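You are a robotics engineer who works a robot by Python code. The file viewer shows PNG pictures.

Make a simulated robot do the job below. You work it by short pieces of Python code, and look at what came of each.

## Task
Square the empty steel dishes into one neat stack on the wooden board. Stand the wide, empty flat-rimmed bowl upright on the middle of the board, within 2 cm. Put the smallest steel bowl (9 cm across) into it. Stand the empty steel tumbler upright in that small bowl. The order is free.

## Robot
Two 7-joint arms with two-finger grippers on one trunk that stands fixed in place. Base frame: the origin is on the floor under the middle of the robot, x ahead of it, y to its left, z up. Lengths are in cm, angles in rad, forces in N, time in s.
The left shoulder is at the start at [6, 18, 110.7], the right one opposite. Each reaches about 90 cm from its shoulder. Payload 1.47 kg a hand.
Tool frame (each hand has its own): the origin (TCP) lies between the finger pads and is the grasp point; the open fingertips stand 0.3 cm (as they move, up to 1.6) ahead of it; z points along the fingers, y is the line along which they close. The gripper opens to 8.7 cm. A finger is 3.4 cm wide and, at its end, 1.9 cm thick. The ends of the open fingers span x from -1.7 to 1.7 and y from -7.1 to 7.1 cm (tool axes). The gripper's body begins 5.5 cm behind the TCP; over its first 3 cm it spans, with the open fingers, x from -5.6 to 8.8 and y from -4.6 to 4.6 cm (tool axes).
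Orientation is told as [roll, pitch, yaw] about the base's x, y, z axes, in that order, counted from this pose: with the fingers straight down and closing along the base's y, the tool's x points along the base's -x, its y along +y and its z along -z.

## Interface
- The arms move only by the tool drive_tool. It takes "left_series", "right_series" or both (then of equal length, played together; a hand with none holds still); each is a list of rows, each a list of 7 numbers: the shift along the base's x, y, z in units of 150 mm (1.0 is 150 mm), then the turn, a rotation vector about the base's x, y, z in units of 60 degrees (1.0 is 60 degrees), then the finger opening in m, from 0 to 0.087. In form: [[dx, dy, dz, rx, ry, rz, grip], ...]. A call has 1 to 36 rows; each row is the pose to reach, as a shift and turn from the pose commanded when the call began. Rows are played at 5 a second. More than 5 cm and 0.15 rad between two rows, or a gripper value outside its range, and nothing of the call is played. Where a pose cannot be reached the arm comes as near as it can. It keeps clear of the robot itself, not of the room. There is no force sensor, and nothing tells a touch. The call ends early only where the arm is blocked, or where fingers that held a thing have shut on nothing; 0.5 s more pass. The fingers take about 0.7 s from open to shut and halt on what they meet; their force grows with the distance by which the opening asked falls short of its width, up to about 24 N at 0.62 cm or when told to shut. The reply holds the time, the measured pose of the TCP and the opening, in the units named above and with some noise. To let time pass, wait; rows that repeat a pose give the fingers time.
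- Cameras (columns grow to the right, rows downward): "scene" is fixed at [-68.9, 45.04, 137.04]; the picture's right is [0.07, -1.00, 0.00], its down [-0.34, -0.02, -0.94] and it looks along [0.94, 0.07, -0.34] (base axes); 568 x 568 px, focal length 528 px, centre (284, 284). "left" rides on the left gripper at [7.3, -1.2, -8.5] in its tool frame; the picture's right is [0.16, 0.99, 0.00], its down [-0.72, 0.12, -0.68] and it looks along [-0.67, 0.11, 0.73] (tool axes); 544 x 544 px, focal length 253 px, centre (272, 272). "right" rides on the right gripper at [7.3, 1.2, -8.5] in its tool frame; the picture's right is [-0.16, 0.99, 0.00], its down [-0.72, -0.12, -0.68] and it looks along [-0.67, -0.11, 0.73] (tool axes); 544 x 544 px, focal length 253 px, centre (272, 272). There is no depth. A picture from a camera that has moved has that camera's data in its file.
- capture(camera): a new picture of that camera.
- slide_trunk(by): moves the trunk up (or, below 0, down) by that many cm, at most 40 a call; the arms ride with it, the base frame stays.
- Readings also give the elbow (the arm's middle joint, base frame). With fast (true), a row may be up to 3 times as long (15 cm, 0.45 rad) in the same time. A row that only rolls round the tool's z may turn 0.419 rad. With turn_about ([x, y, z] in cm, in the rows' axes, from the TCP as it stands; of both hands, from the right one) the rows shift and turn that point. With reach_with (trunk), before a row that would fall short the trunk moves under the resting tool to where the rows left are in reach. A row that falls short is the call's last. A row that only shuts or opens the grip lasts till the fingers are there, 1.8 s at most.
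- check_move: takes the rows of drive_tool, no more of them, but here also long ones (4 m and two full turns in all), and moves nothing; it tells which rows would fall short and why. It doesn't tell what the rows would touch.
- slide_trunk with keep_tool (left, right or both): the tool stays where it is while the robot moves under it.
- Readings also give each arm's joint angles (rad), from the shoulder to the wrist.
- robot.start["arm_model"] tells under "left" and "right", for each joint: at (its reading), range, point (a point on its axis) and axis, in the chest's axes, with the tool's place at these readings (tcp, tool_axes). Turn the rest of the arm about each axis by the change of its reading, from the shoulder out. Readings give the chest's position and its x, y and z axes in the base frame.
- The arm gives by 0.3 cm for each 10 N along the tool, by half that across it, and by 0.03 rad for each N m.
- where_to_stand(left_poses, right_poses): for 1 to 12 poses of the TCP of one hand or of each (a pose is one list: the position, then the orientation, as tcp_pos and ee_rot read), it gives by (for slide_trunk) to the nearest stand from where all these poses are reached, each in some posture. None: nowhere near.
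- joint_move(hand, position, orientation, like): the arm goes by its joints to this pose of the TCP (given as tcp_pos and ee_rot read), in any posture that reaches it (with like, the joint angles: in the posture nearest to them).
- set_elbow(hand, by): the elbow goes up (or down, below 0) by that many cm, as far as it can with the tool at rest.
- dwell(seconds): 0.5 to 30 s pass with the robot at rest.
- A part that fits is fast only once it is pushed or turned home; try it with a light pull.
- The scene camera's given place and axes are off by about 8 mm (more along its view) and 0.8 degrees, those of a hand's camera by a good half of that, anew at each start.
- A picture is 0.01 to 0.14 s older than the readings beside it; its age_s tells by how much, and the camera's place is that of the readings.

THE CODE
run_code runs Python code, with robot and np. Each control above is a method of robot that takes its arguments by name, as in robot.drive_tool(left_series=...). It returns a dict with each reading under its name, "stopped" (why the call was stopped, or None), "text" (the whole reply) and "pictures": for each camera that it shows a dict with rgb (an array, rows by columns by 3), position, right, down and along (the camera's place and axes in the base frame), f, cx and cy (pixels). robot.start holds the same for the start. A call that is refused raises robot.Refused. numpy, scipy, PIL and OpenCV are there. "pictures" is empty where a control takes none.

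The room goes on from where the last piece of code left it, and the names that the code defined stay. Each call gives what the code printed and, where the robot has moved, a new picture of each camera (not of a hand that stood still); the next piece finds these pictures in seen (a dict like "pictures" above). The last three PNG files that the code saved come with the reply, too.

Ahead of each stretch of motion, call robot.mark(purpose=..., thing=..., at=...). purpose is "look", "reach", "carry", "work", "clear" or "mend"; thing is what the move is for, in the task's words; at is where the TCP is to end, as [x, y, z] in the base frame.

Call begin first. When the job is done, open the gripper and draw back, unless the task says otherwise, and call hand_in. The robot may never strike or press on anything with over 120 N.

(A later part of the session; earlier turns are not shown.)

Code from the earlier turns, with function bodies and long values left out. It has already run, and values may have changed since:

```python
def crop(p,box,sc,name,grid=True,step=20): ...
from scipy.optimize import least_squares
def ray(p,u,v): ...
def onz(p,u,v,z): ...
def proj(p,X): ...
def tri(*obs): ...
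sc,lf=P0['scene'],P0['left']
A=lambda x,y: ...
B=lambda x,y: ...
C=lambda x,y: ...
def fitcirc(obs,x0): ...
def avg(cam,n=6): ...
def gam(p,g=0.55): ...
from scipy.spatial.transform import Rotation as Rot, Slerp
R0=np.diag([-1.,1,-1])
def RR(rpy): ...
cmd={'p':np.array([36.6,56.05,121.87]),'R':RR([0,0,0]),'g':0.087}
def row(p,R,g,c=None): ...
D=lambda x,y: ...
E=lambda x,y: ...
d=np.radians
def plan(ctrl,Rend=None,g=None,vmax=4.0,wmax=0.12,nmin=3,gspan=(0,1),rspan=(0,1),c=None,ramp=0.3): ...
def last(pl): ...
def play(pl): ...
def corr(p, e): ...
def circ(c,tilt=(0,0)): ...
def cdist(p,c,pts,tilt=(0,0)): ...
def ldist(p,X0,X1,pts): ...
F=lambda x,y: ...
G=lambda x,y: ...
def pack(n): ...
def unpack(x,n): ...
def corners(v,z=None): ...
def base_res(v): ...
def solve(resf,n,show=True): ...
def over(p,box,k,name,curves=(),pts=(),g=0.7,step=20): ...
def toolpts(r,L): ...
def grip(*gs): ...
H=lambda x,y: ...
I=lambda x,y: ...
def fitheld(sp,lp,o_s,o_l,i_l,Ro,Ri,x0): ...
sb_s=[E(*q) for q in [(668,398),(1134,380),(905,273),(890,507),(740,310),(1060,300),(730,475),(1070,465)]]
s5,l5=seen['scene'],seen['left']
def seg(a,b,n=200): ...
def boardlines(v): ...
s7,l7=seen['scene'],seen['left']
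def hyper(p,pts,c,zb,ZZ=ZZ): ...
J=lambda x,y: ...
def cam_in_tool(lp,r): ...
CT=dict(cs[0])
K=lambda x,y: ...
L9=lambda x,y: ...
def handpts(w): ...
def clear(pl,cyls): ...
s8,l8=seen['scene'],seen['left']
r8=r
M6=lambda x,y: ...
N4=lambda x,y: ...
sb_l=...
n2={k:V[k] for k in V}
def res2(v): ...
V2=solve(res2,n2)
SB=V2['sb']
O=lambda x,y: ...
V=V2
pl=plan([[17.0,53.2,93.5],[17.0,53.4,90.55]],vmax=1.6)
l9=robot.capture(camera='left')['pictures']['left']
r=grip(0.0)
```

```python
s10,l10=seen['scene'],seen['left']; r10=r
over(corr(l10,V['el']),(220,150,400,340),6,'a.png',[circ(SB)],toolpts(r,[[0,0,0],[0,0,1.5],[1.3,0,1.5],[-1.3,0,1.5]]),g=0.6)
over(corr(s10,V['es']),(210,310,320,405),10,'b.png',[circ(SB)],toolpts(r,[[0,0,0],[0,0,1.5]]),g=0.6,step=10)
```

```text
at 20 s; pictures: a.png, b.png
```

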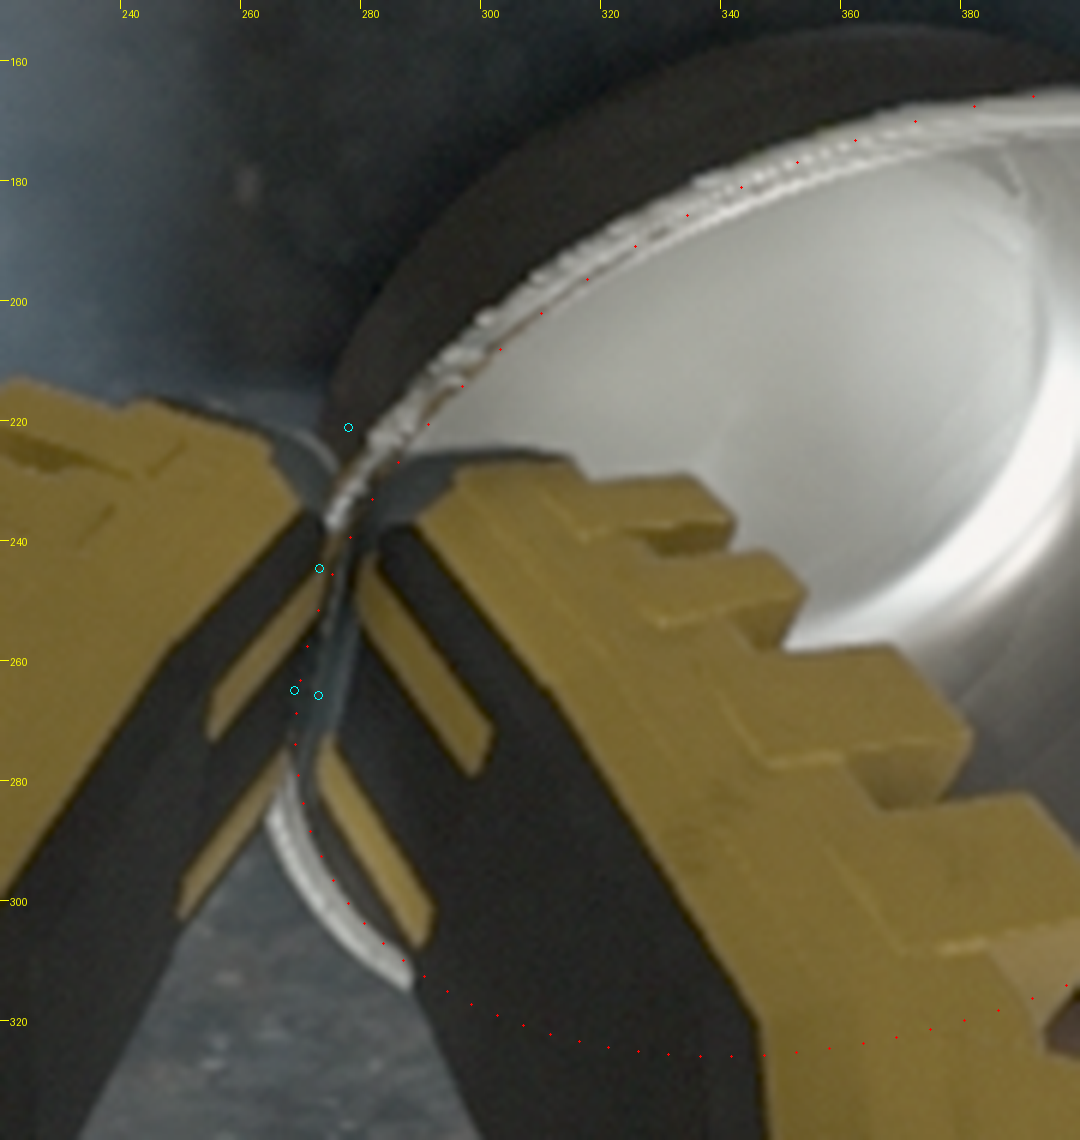

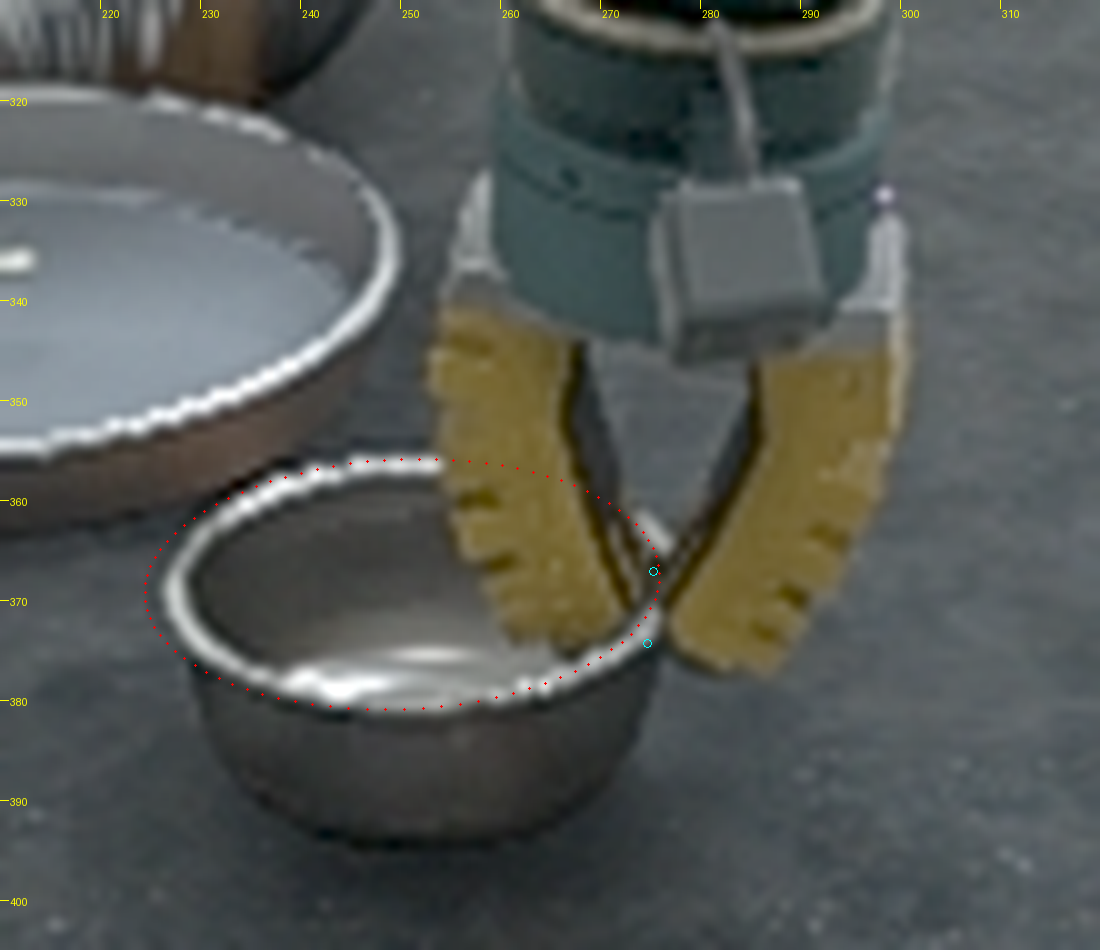

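```python
robot.mark(purpose='carry',thing='smallest steel bowl',at=[17.2,53.4,94.5])
r=play(plan([[17.2,53.4,94.5]],vmax=1.5))
```

```text
4 rows; stopped: None
time: 21.2
left_tcp_pos: [17.14, 53.31, 94.49]
left_ee_rot: [0.087, -0.001, 0.001]
left_width: 4.79
left_joint angles: [1.408, 0.086, 0.194, 2.295, -0.443, 0.384, -0.836]
left_elbow: [7.74, 36.48, 142.18]
left joints allow a turn about the tool's z of: [2.269, -4.014]
trunk travel left (down, up): [-10.7, 12.3]
chest position: [2.94, -0.03, 110.73]
at 21 s; pictures: scene, left
```

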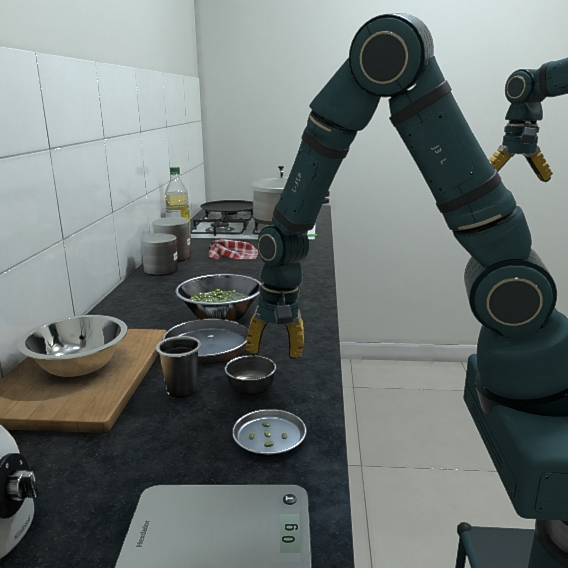

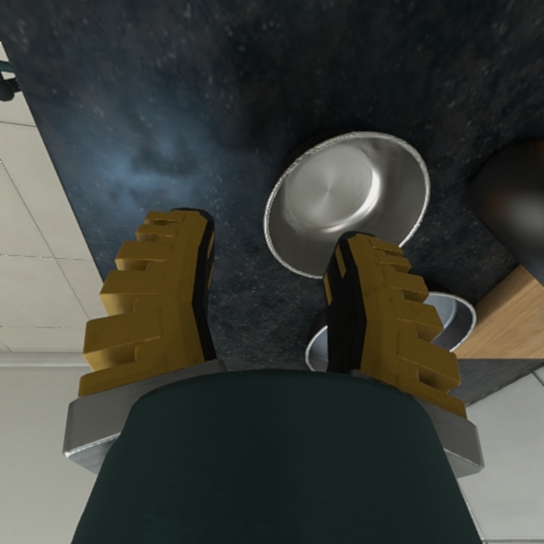

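```python
s11,l11=seen['scene'],seen['left']; r11=r
print(cmd); print(r['text'])
c0=dict(p=np.array([17.0,53.4,90.55]),R=cmd['R'],g=0.0)
print(np.round([row(*q,c=c0) for q in plan([[17.2,53.4,94.5]],vmax=1.5,c=c0)],4))
q=robot.capture(camera='left'); print(q['text'])
over(corr(q['pictures']['left'],V['el']),(130,100,460,380),4,'a.png',[circ(SB)],[[SB[0],SB[1],86.12]],g=0.8)
over(corr(s11,V['es']),(210,310,320,405),10,'b.png',[circ(SB)],g=0.6,step=10)
```

```text
{'p': array([17.2, 53.4, 94.5]), 'R': Rotation.from_matrix(array([[ 1.        , -0.        , -0.        ],
                            [ 0.        ,  0.9961947 , -0.08715574],
                            [ 0.        ,  0.08715574,  0.9961947 ]])), 'g': np.float64(0.0)}
time: 21.2
left_tcp_pos: [17.14, 53.31, 94.49]
left_ee_rot: [0.087, -0.001, 0.001]
left_width: 4.79
left_joint angles: [1.408, 0.086, 0.194, 2.295, -0.443, 0.384, -0.836]
left_elbow: [7.74, 36.48, 142.18]
right_tcp_pos: [52.6, 2.68, 119.51]
right_ee_rot: [0.0, 0.0, 0.0]
right_width: 8.68
right_joint angles: [-0.681, 0.565, -0.187, 1.408, -0.208, 1.354, 0.578]
right_elbow: [24.26, -14.84, 142.39]
left joints allow a turn about the tool's z of: [2.269, -4.014]
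trunk travel left (down, up): [-10.7, 12.3]
chest position: [2.94, -0.03, 110.73]
chest axes: [[1.0, 0.0, 0.0001], [0.0, 1.0, 0.0001], [-0.0001, -0.0001, 1.0]]
[[0.0023 0.     0.046  0.     0.     0.     0.    ]
 [0.0067 0.     0.1317 0.     0.     0.     0.    ]
 [0.011  0.     0.2173 0.     0.     0.     0.    ]
 [0.0133 0.     0.2633 0.     0.     0.     0.    ]]
taken
at 22 s; pictures: a.png, b.png
```

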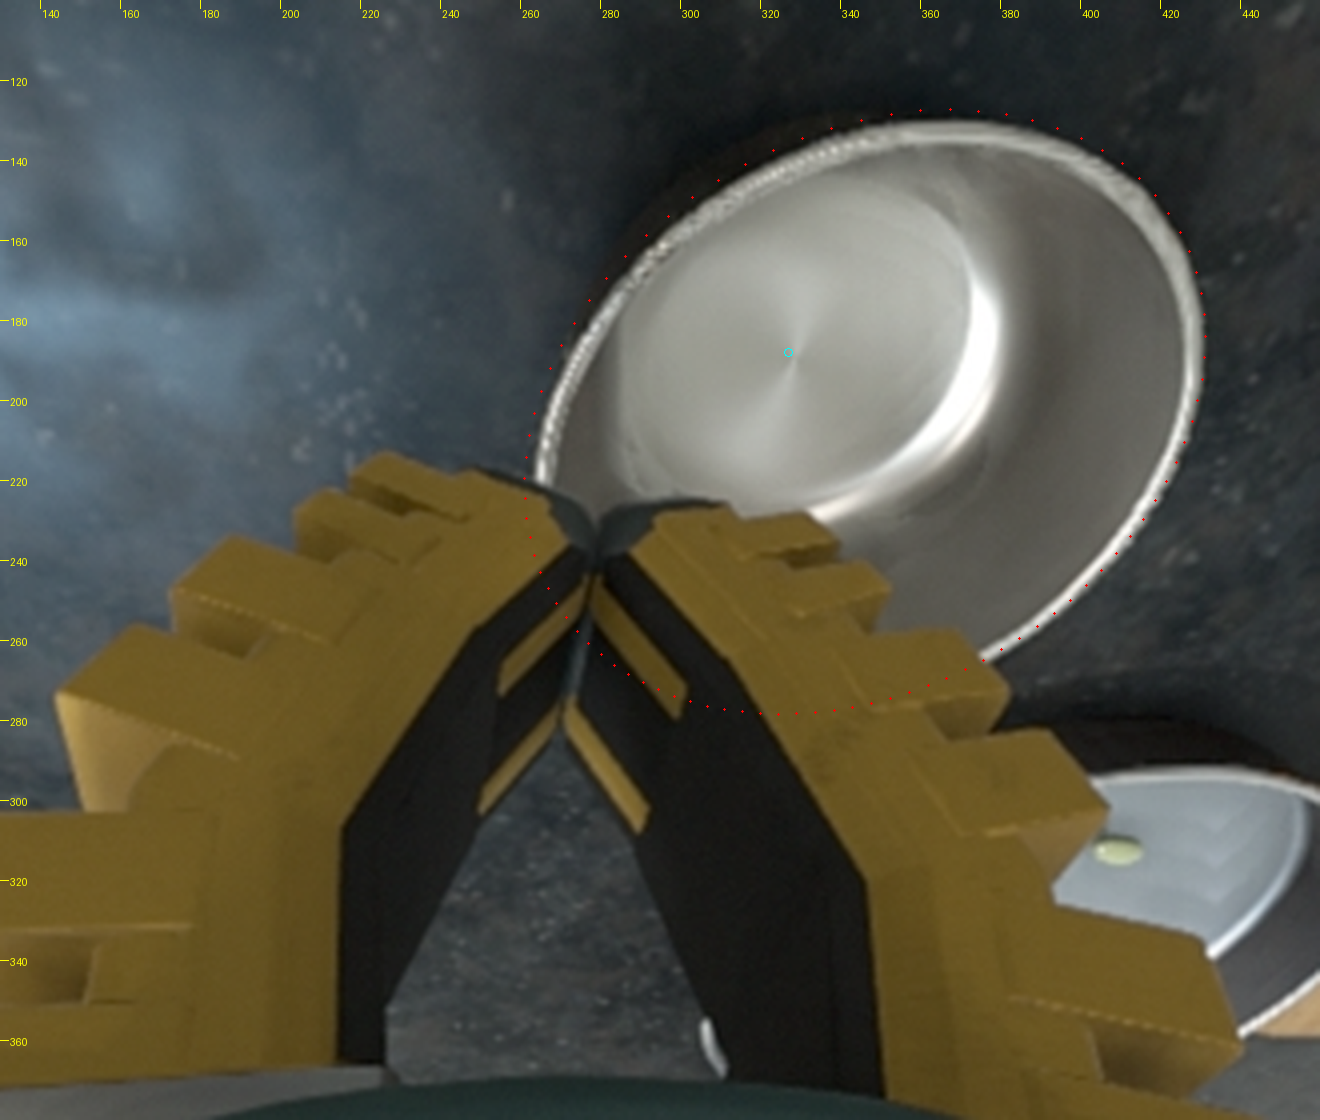

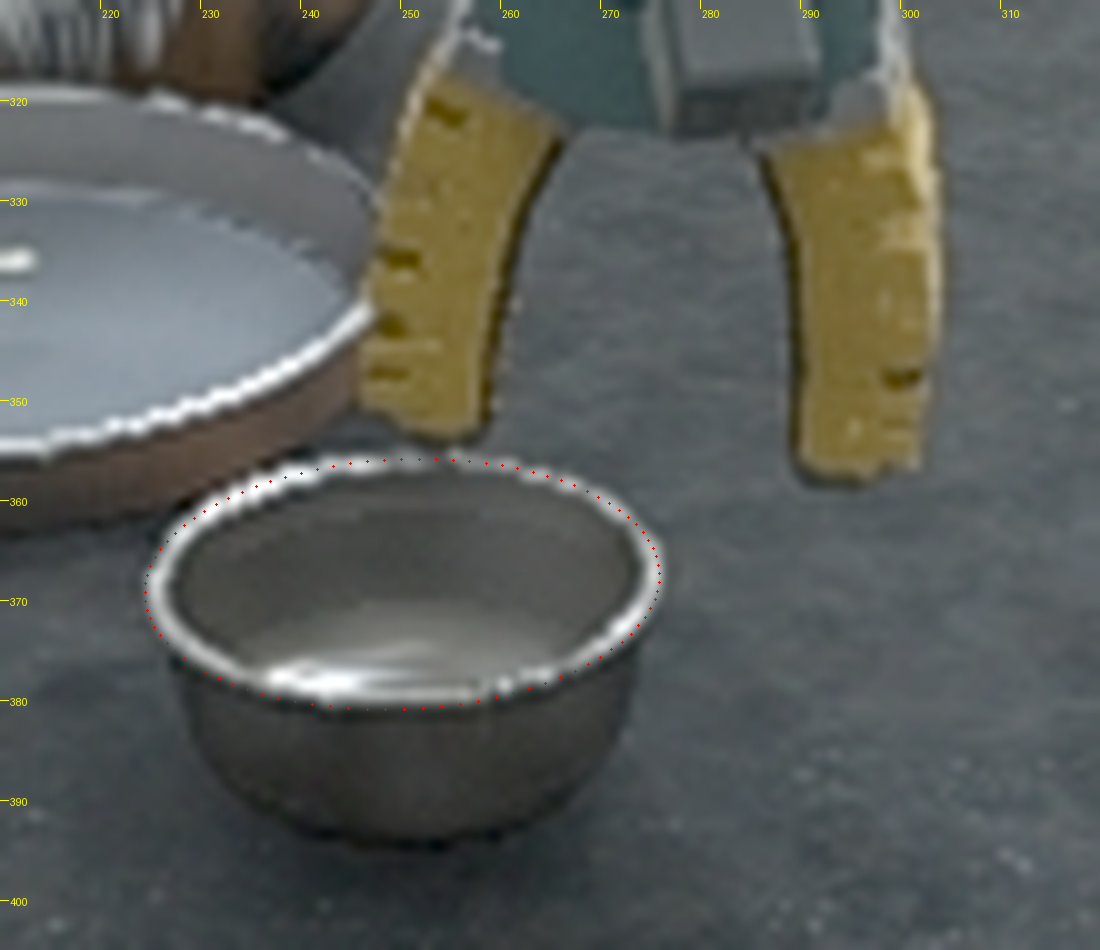

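```python
l12=robot.capture(camera='left')['pictures']['left']; s12=robot.capture(camera='scene')['pictures']['scene']
Q=lambda x,y:(130+x/4,100+y/4)
pts=[Q(*q) for q in [(950,119),(1203,330),(535,470),(985,661),(700,207),(590,325),(1130,180),(1130,530)]]
e=corr(l12,V['el'])
so=least_squares(lambda x:np.r_[cdist(e,[x[0],x[1],x[2],SB[3]],pts),(proj(e,[x[0],x[1],x[2]-4.01])-Q(793,359))/1.5],SB[:3]); print(so.x.round(2),so.fun.round(1))
over(e,(130,100,460,380),4,'a.png',[circ(list(so.x)+[SB[3]])],g=0.8)
over(corr(s12,V['es']),(210,310,320,405),10,'b.png',[circ(SB)],toolpts(r,[[0,0,0],[0,0,1.5]]),g=0.6,step=10)
print(l12['position'],l11['position'])
```

```text
[17.21 58.02 89.92] [ 0.4  0.2  0.3  0.6 -0.  -0.6  0.  -0.9  0.  -0.5]
[  9.89  51.64 102.7 ] [  9.86  51.62 102.72]
at 22 s; pictures: a.png, b.png
```

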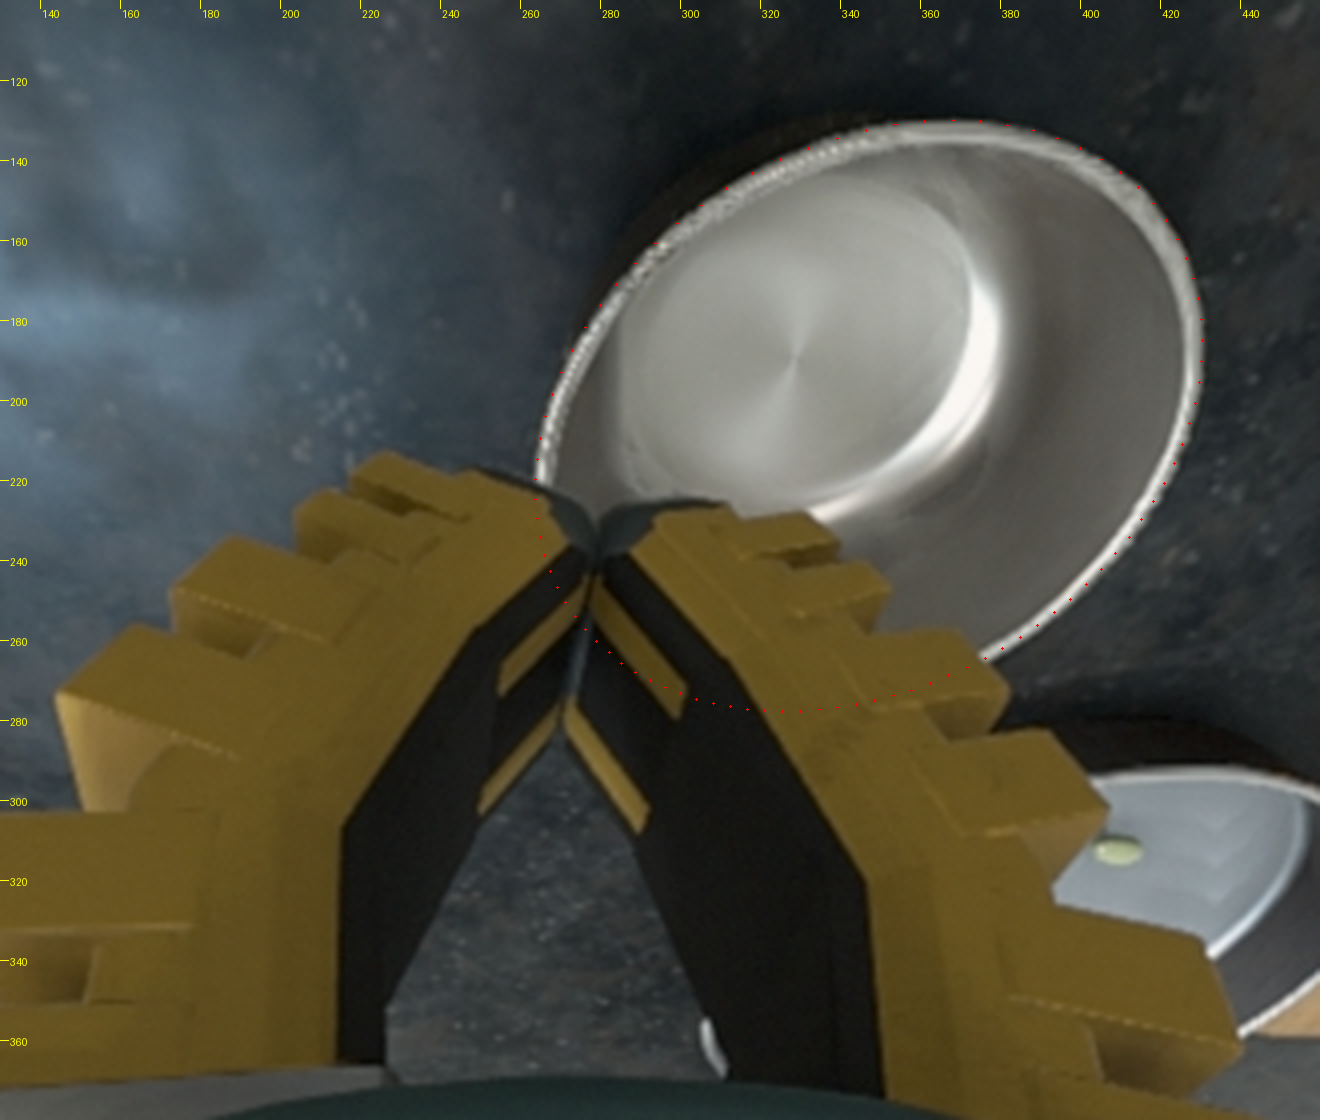

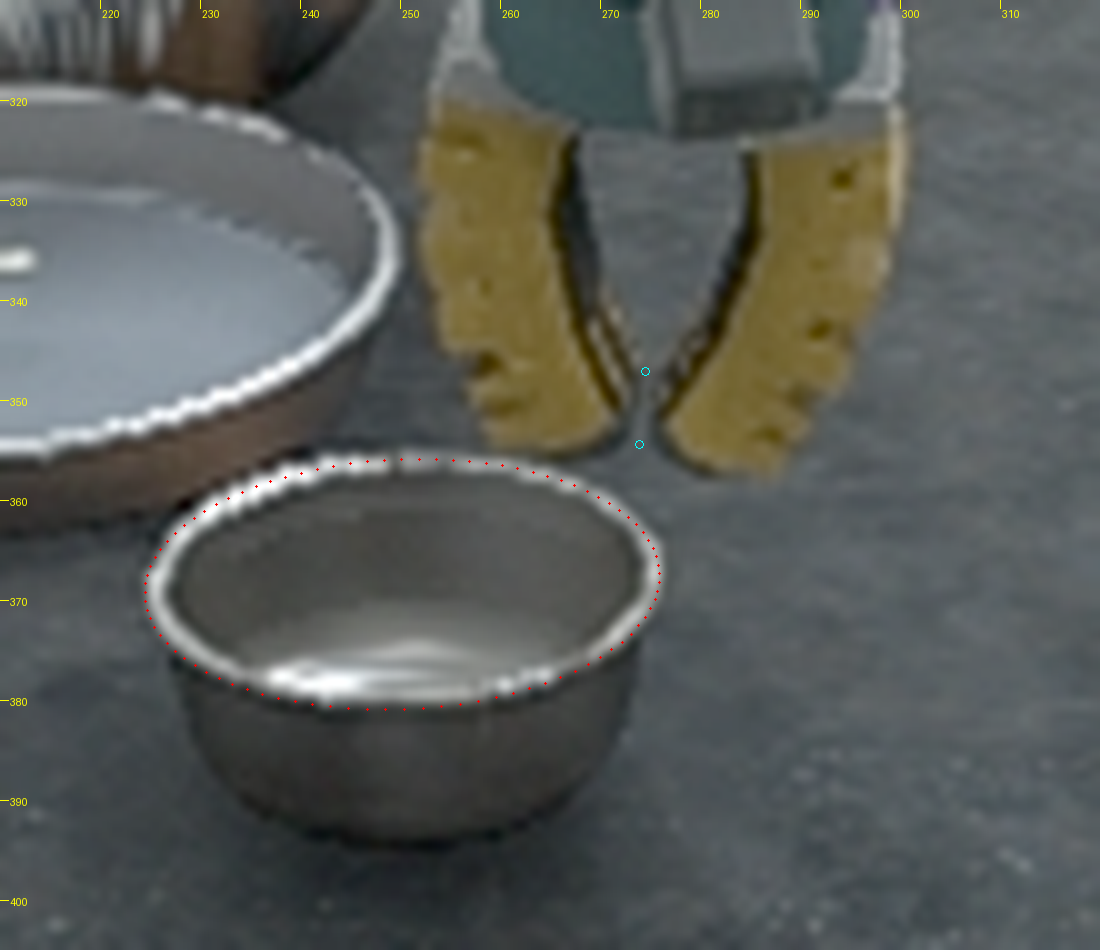

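```python
robot.mark(purpose='mend',thing='smallest steel bowl',at=[17.1,53.7,90.3])
p1=[(cmd['p'],cmd['R'],0.026)]
p2=plan([[17.1,53.7,90.3]],vmax=1.5,c=last(p1))
r=play(p1+p2)
r=grip(0.0)
```

```text
5 rows; stopped: None
time: 23.5
left_tcp_pos: [17.16, 53.64, 90.12]
left_ee_rot: [0.083, -0.003, 0.002]
left_width: 2.78
left_joint angles: [1.346, 0.208, 0.115, 2.286, -0.609, 0.283, -0.681]
left_elbow: [8.86, 40.05, 139.91]
left joints allow a turn about the tool's z of: [2.793, -5.411]
trunk travel left (down, up): [-10.7, 12.3]
chest position: [2.95, -0.02, 110.73]
1 rows; stopped: None
time: 24.3
left_tcp_pos: [17.17, 53.63, 90.18]
left_ee_rot: [0.084, -0.001, 0.0]
left_width: 0.01
left_joint angles: [1.347, 0.206, 0.115, 2.286, -0.607, 0.284, -0.682]
left_elbow: [8.86, 40.05, 139.91]
left joints allow a turn about the tool's z of: [2.793, -5.411]
trunk travel left (down, up): [-10.7, 12.3]
chest position: [2.94, -0.03, 110.73]
at 24 s; pictures: scene, left
```

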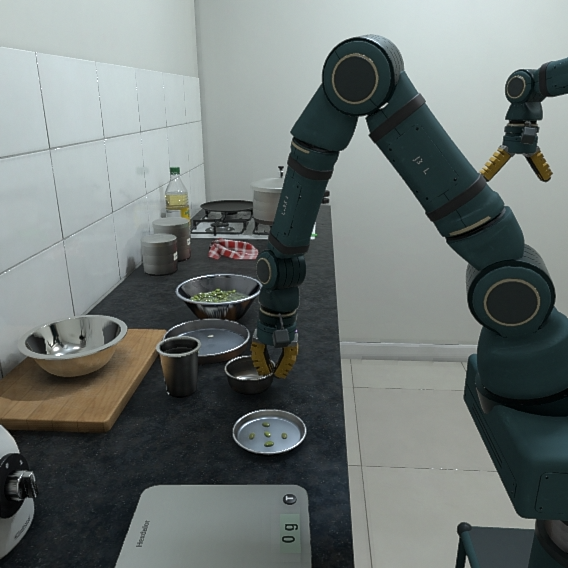

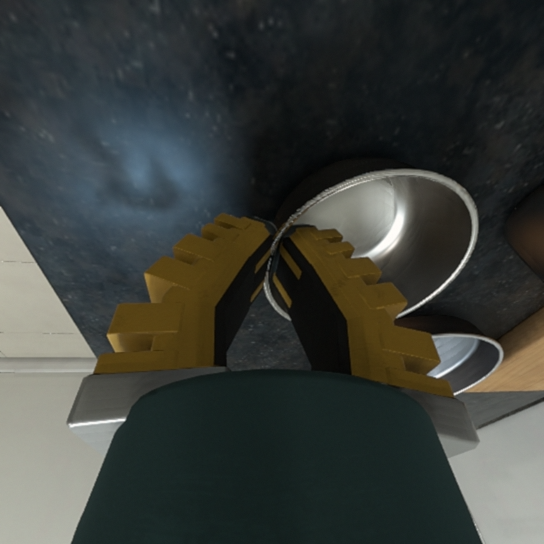

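```python
s13,l13=seen['scene'],seen['left']; r13=r
robot.mark(purpose='carry',thing='smallest steel bowl',at=[17.2,53.7,92.8])
r=play(plan([[17.2,53.7,92.8]],vmax=1.2))
```

```text
3 rows; stopped: None
time: 25.3
left_tcp_pos: [17.19, 53.67, 92.53]
left_ee_rot: [0.083, -0.003, 0.002]
left_width: 0.01
left_joint angles: [1.388, 0.141, 0.166, 2.288, -0.51, 0.342, -0.778]
left_elbow: [8.11, 38.34, 141.17]
left joints allow a turn about the tool's z of: [2.618, -5.411]
trunk travel left (down, up): [-10.7, 12.3]
chest position: [2.94, -0.03, 110.73]
at 25 s; pictures: scene, left
```

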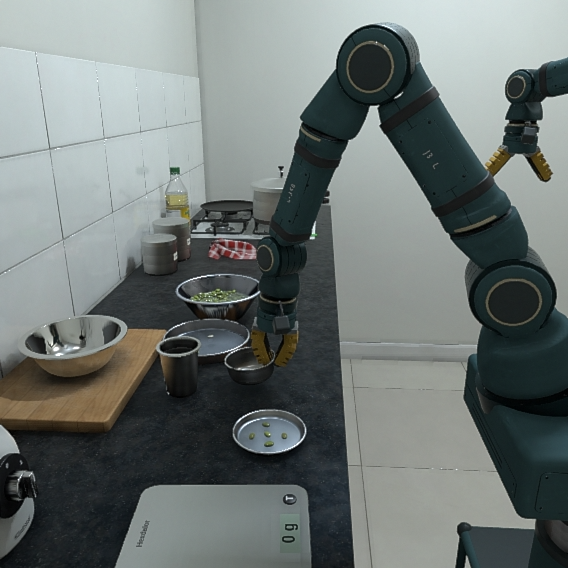

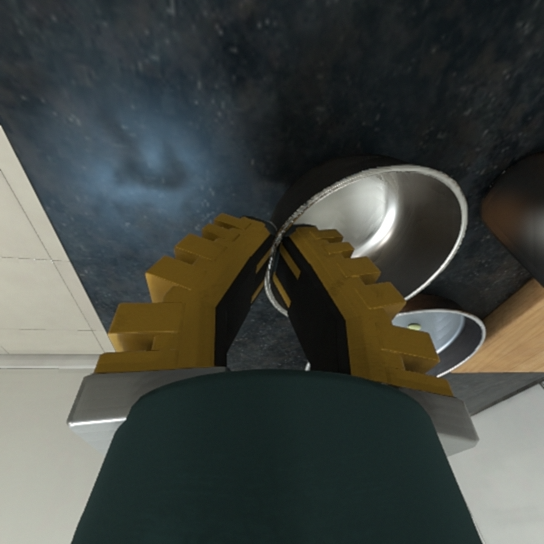

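```python
s14,l14=seen['scene'],seen['left']; r14=r
l15=robot.capture(camera='left')['pictures']['left']; s15=robot.capture(camera='scene')['pictures']['scene']
crop(gam(l15,0.8),(250,140,490,340),5,'a.png')
crop(gam(s15,0.6),(210,310,320,405),10,'b.png',step=10)
im=np.stack([np.asarray(p['rgb'],float).mean(2) for p in (l13,l14,l15)],-1)
crop(dict(rgb=im),(250,140,490,340),4,'c.png')
```

```text
at 25 s; pictures: a.png, b.png, c.png
```

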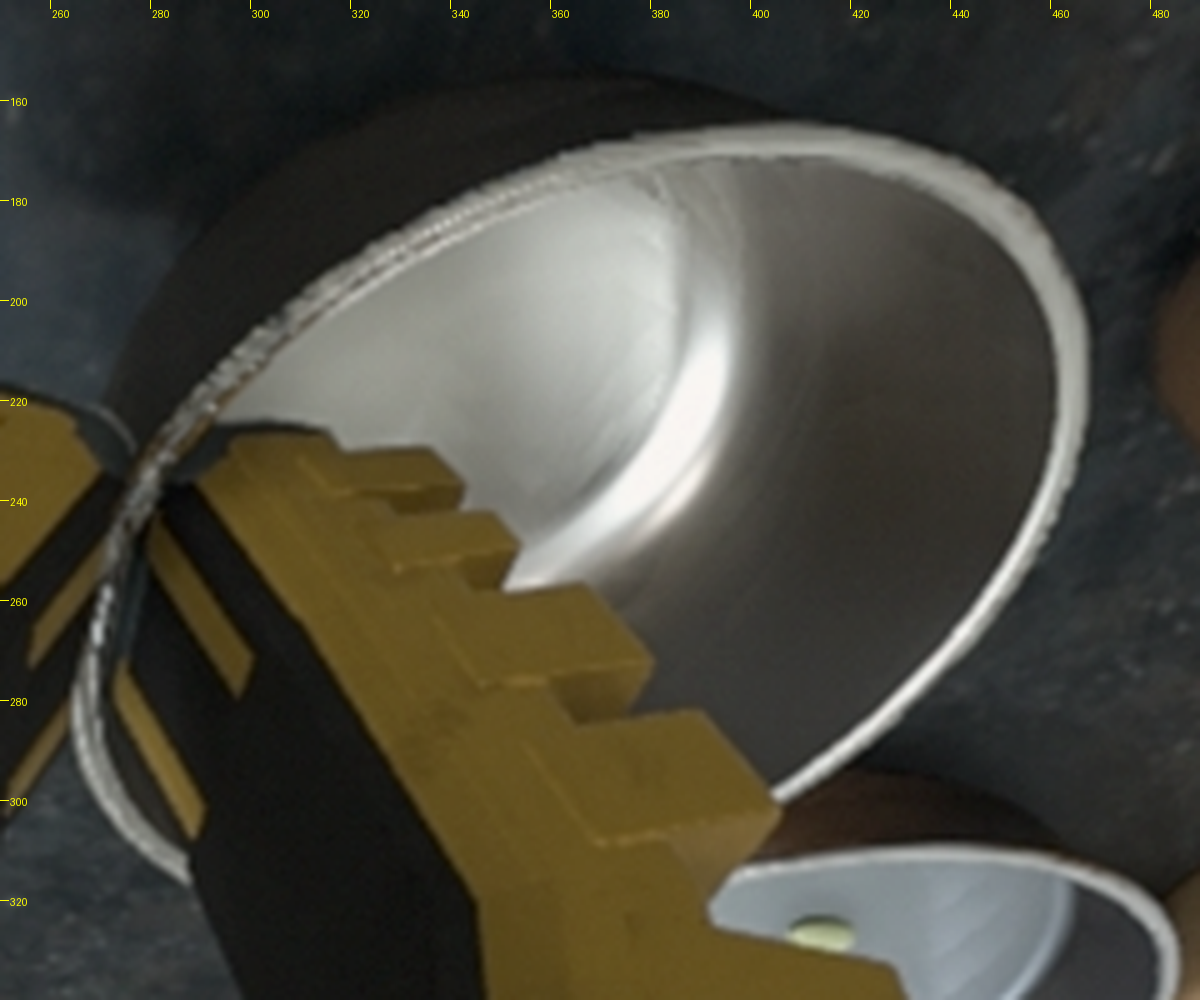

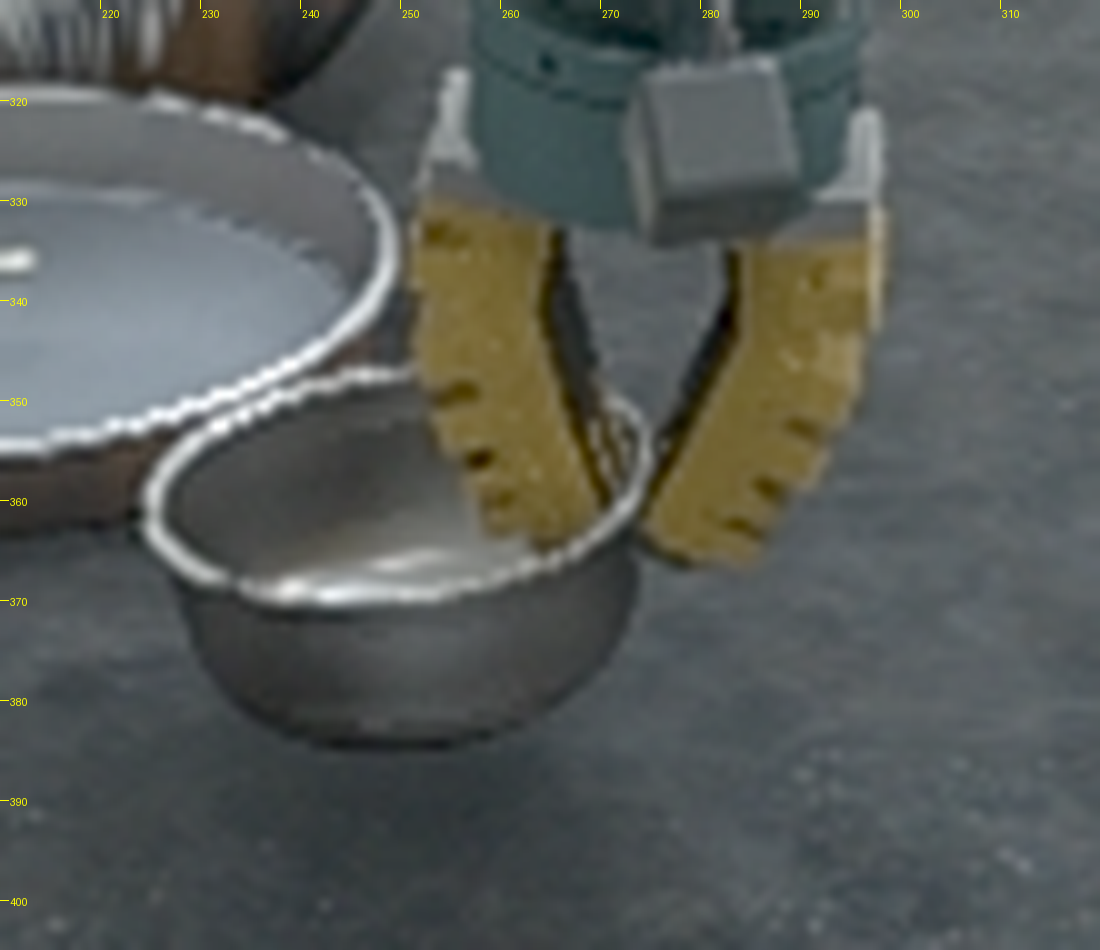

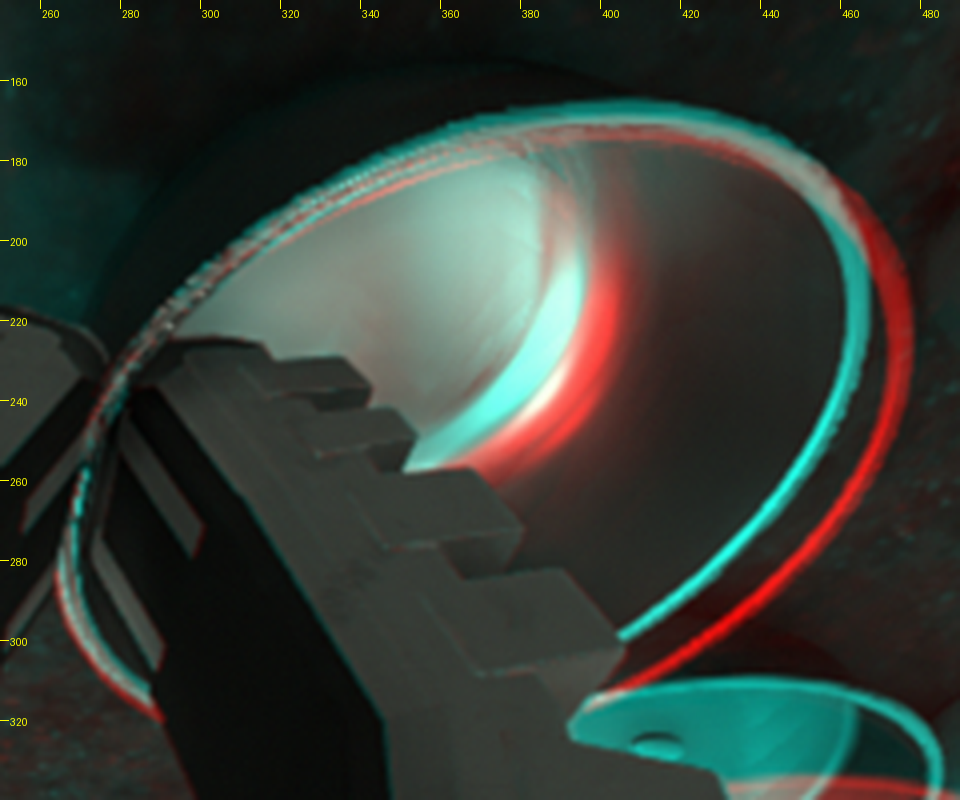

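```python
T5=lambda x,y:(250+x/5,140+y/5); U10=lambda x,y:(210+x/10,310+y/10)
o_l=[T5(*q) for q in [(790,122),(1090,370),(71,720),(185,886),(785,805),(480,186),(260,325),(1020,197),(980,635)]]
o_s=[U10(*q) for q in [(141,510),(656,445),(380,366),(330,607),(200,581),(580,556),(625,397)]]
x=fitheld(s15,l15,o_s,o_l,[],SB[3],0,[17.2,58,92.3])
print(x[:3]-cmd['p'])
sbp=np.array([[rr*np.cos(a),rr*np.sin(a),z-4.13] for rr,z in[(2.7,0),(3.5,.5),(4.1,1.1),(4.35,2),(4.73,4.13)] for a in np.linspace(0,6.28,24)])
held=(cmd['R'].inv().apply(Rot.from_rotvec([d(x[3]),d(x[4]),0]).apply(sbp)+x[:3]-cmd['p']))@R0
hp0=handpts
handpts=lambda w: np.r_[hp0(w),held]
pl=plan([[20,53.7,105],[27,72,103],[19.3,88.5,106],[19.3,87.8,97.5]],RR([d(7),0,0]),vmax=3.2)
clear(pl,[(14.8,70.3,95.3,4.1),(19.3,91.6,94.6,9.8)])
print(robot.check_move(left_series=[row(*q) for q in pl]+[row([19.3,87.9,92.5],RR([d(7),0,0]),0),row([19.3,88.4,92.5],RR([d(6),0,0]),0)])['text'])
```

```text
[17.31 57.85 92.08 -4.46 -0.91 -0.02 -0.03 -0.07] [ 0.5 -0.1 -0.2 -0.3 -0.   0.4  0.5 -0.3 -0.2 -0.3  0.1 -0.   0.1  0.2  0.2 -0.1 -0.1 -0.2 -0.4]
[ 0.11011155  4.15385126 -0.7232518 ]
[[ 17.4  53.7  93.4   5.    4.   19.3]
 [ 17.7  53.9  94.6   5.1   3.9  19.1]
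 [ 18.3  54.4  96.3   5.2   3.5  18.6]
 [ 19.1  55.6  98.2   5.3   3.1  17.5]
 [ 20.   57.8  99.9   5.4   2.   15.7]
 [ 20.9  60.5 101.2   5.6   1.7  13.5]
 [ 21.5  63.4 102.1   5.7   2.   11. ]
 [ 22.   66.4 102.7   5.9   2.6   8.6]
 [ 22.2  69.5 103.1   6.    3.4   6.4]
 [ 22.2  72.6 103.3   6.1   4.5   4.7]
 [ 22.1  75.8 103.4   6.3   5.9   3.9]
 [ 21.7  78.9 103.2   6.4   7.6   3.7]
 [ 21.2  81.9 102.8   6.6   8.7   3.4]
 [ 20.5  84.7 102.    6.7  10.    2.6]
 [ 19.9  86.6 100.8   6.8  11.    1.4]
 [ 19.5  87.6  99.4   6.9  11.1  -0.1]
 [ 19.3  87.8  98.2   7.   10.7  -1.3]
 [ 19.3  87.8  97.5   7.   10.3  -1.9]]
every row is in reach
at 25 s; pictures: scene
```

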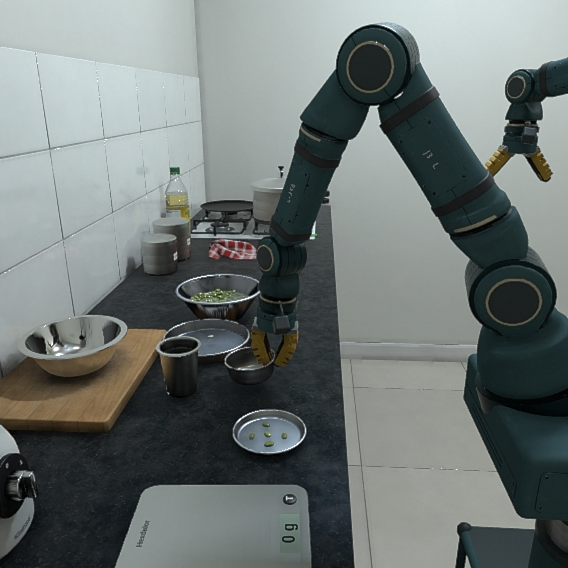

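```python
pl=plan([[20.5,52.5,107],[27,72,102.5],[19.3,88.5,106],[19.3,87.8,96.5]],RR([d(7),d(0.8),0]),vmax=3.2)
clear(pl[:9],[(14.8,70.3,95.3,4.1)])
robot.mark(purpose='carry',thing='smallest steel bowl',at=[19.3,87.8,92.7])
r=play(pl)
```

```text
[[ 17.3  53.7  93.4   5.    4. ]
 [ 17.7  53.7  94.5   5.1   4. ]
 [ 18.2  53.9  96.2   5.2   3.9]
 [ 18.9  54.7  98.1   5.3   3.8]
 [ 19.9  56.4 100.1   5.4   3.2]
 [ 20.8  58.9 101.5   5.5   2.7]
 [ 21.5  61.8 102.5   5.7   2.7]
 [ 22.   64.7 103.    5.8   3. ]
 [ 22.3  67.8 103.4   5.9   3.4]]
19 rows; stopped: None
time: 29.5
left_tcp_pos: [19.29, 87.84, 96.37]
left_ee_rot: [0.12, 0.014, 0.001]
left_width: 0.01
left_joint angles: [1.422, 0.876, 0.22, 0.604, -0.312, 1.223, -1.279]
left_elbow: [11.18, 52.88, 119.66]
left joints allow a turn about the tool's z of: [1.745, -4.538]
trunk travel left (down, up): [-10.7, 12.3]
chest position: [2.94, -0.02, 110.79]
at 29 s; pictures: scene, left
```

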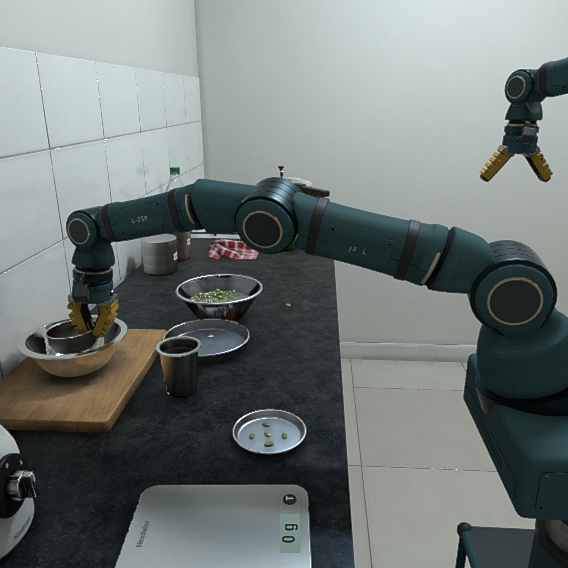

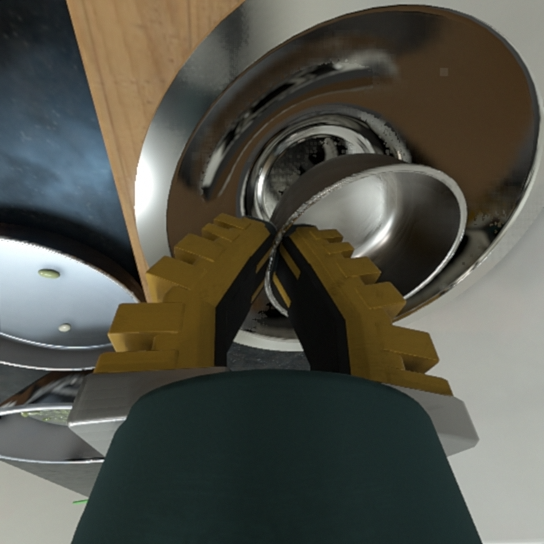

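```python
s16,l16=seen['scene'],seen['left']; r16=r
W0=[19.26,91.66,94.45]
over(corr(l16,V['el']),(110,0,544,370),3,'a.png',[circ(W0+[9.75]),circ(W0+[8.49])],[[19.26,91.66,88.15]],g=0.8)
cs_=cmd['p']+Rot.from_rotvec([d(2),d(.8),0]).apply([0.11,4.15,-0.72])
over(corr(s16,V['es']),(10,280,150,390),9,'b.png',[circ(W0+[9.75]),circ(list(cs_)+[4.73],(-2.5,0))],g=0.8,step=10)
print(cs_)
```

```text
[19.40094976 91.9726256  95.92380145]
at 29 s; pictures: a.png, b.png
```

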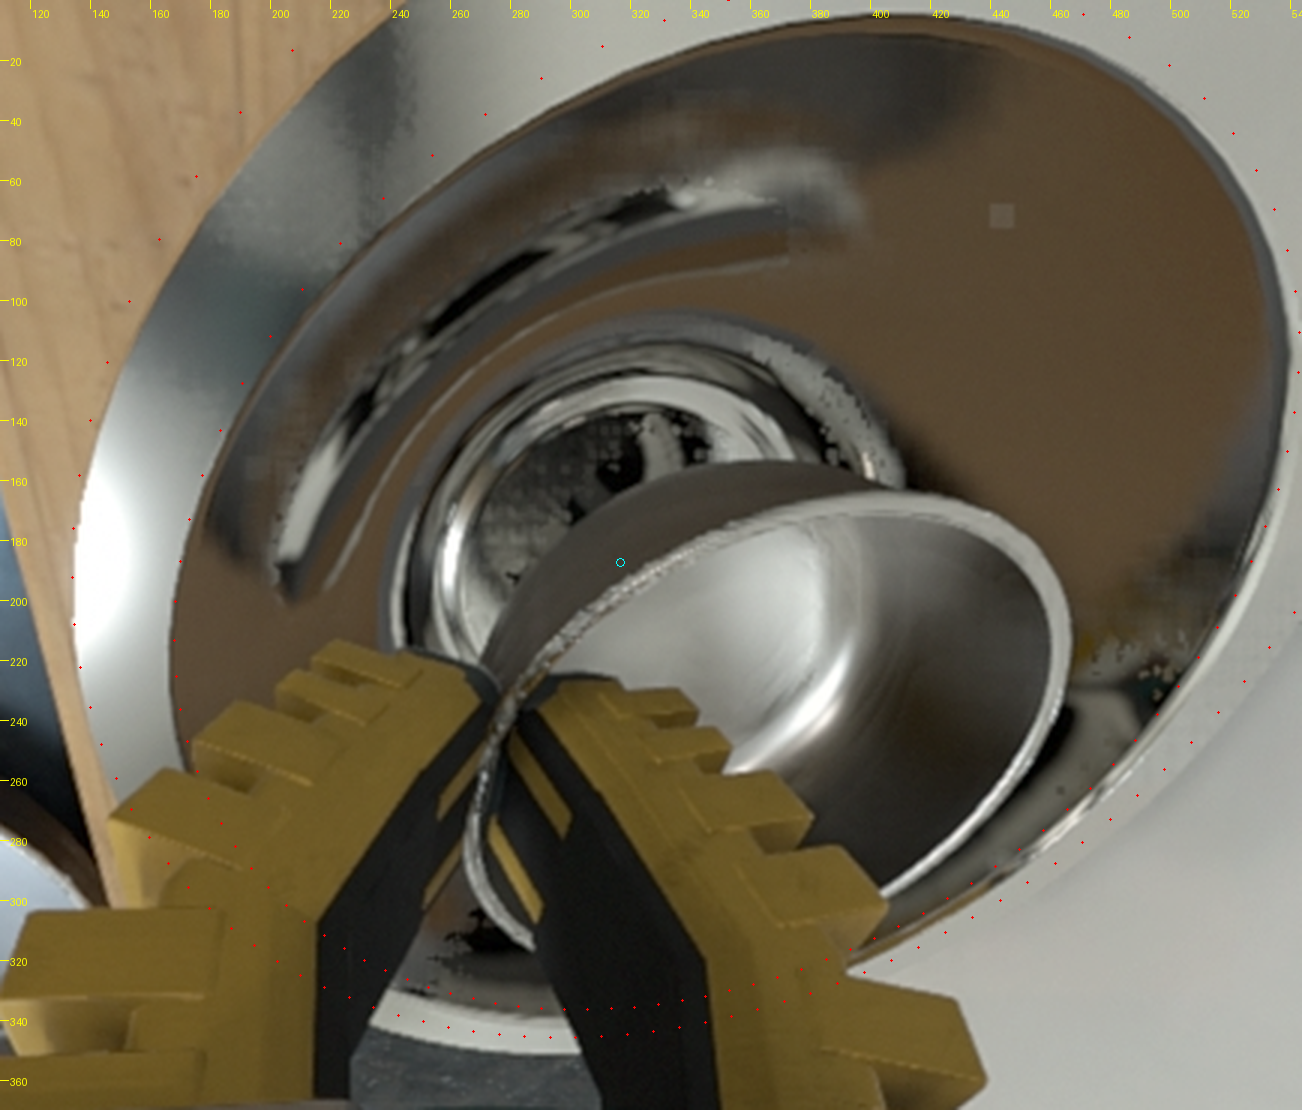

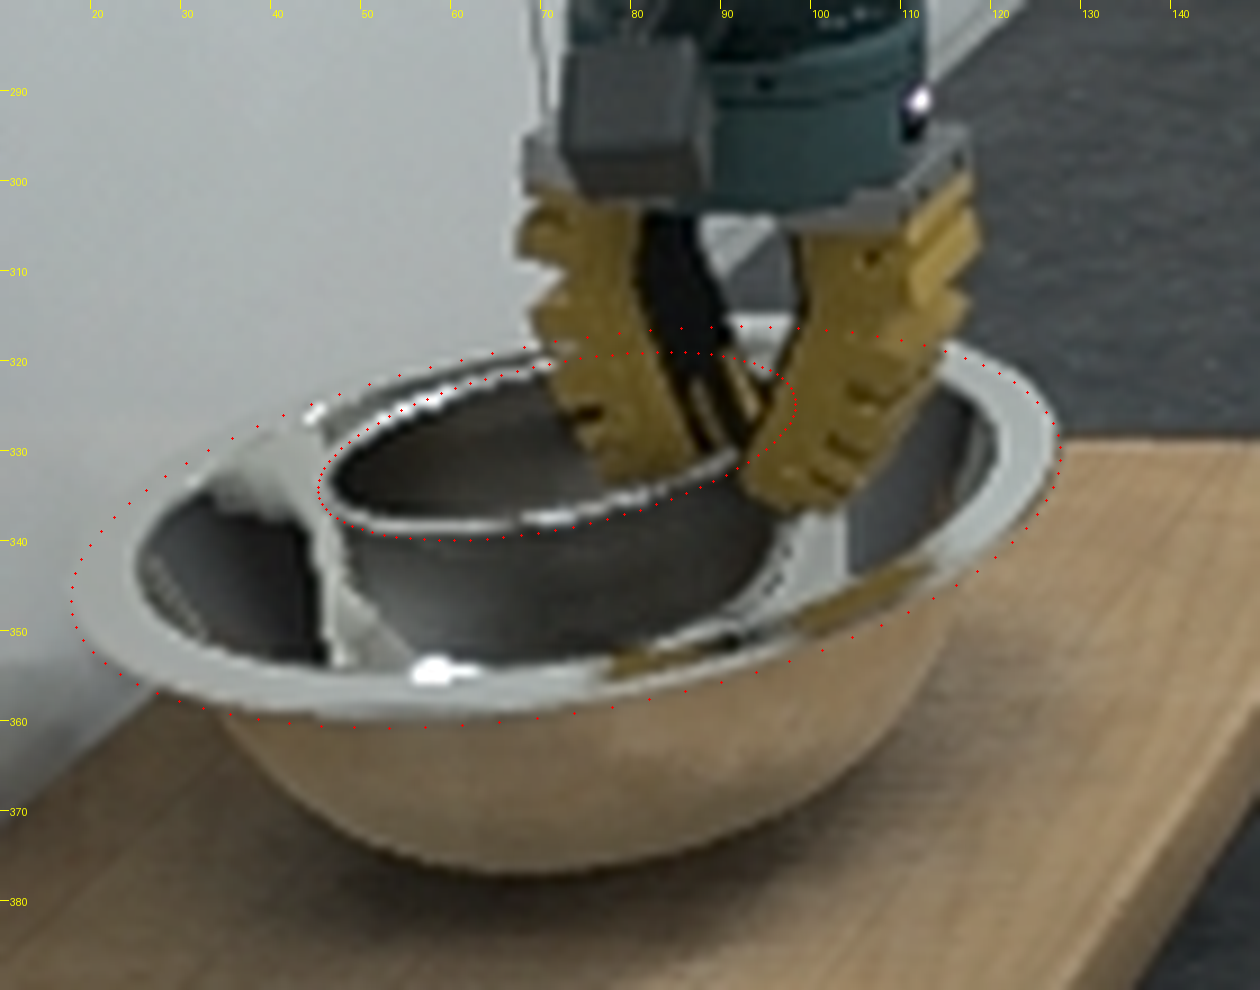

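```python
X3=lambda x,y:(110+x/3,y/3)
wo_s=[L9(*q) for q in [(68,405),(1058,255),(770,131),(430,538),(200,517),(700,509),(260,232),(570,154)]]
wo_l=[X3(*q) for q in [(408,2),(205,210),(74,570),(110,820),(380,1030),(570,1054),(860,975)]]
wi_l16=[X3(*q) for q in [(880,14),(600,82),(330,270),(168,660),(1150,85),(1291,340),(400,993),(850,967)]]
WB=fitheld(s7,l16,wo_s,wo_l,wi_l16,V['wb'][3],V['wi'][0],[19.5,91.7,94.5])
print('board middle',V['bd'][:2])
pz=np.array([0,.5,1,1.5,2,2.5,3,3.5,4,4.5,5,5.5,6,6.45]); pr=np.array([4.2,5.2,5.85,6.25,6.6,6.9,7.2,7.45,7.65,7.9,8.1,8.3,8.5,8.62])-0.2
def fingerclear(p,R,w,c):
    P=hp0(w)[:42].reshape(7,6,3); P=np.concatenate([P[:-1]*(1-t)+P[1:]*t for t in np.linspace(0,1,8)]).reshape(-1,3)
    X=np.array(p)+R.apply(P@R0.T); z=X[:,2]-88.05; m=z<6.5
    return (np.interp(z[m],pz,pr)-np.hypot(X[m,0]-c[0],X[m,1]-c[1])).min().round(2)
for th in (5,6,7):
    for y in (87.6,87.9,88.2,88.5):
        print(th,y,[fingerclear([WB[0],y,92.55],RR([d(th),0,0]),w,WB) for w in (0,0.9,1.4)],robot.check_move(left_series=[row([WB[0]-.1,y,92.65],RR([d(th),d(.8),0]),0)])['text'][:90])
```

```text
[19.41 91.73 94.6  -0.21 -0.44  0.11 -0.07  0.07] [ 0.6 -0.1  0.8 -0.4 -0.6  1.8  0.7 -1.  -2.5 -1.1 -0.4  2.1  0.4  0.1 -2.1  0.4  0.4  2.   0.9  0.9  0.  -0.3  0.3  0.6 -0.3  0.3]
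board middle [19.20015065 91.47759483]
5 87.6 [np.float64(0.08), np.float64(-0.15), np.float64(-0.38)] every row is in reach
5 87.9 [np.float64(0.37), np.float64(0.14), np.float64(-0.08)] every row is in reach
5 88.2 [np.float64(0.67), np.float64(0.43), np.float64(0.21)] every row is in reach
5 88.5 [np.float64(0.96), np.float64(0.73), np.float64(0.51)] every row is in reach
6 87.6 [np.float64(-0.02), np.float64(-0.18), np.float64(-0.38)] every row is in reach
6 87.9 [np.float64(0.27), np.float64(0.11), np.float64(-0.09)] every row is in reach
6 88.2 [np.float64(0.57), np.float64(0.41), np.float64(0.21)] every row is in reach
6 88.5 [np.float64(0.86), np.float64(0.7), np.float64(0.5)] every row is in reach
7 87.6 [np.float64(-0.07), np.float64(-0.27), np.float64(-0.39)] every row is in reach
7 87.9 [np.float64(0.23), np.float64(0.03), np.float64(-0.09)] every row is in reach
7 88.2 [np.float64(0.52), np.float64(0.32), np.float64(0.2)] every row is in reach
7 88.5 [np.float64(0.81), np.float64(0.61), np.float64(0.5)] every row is in reach
at 29 s; pictures: scene
```

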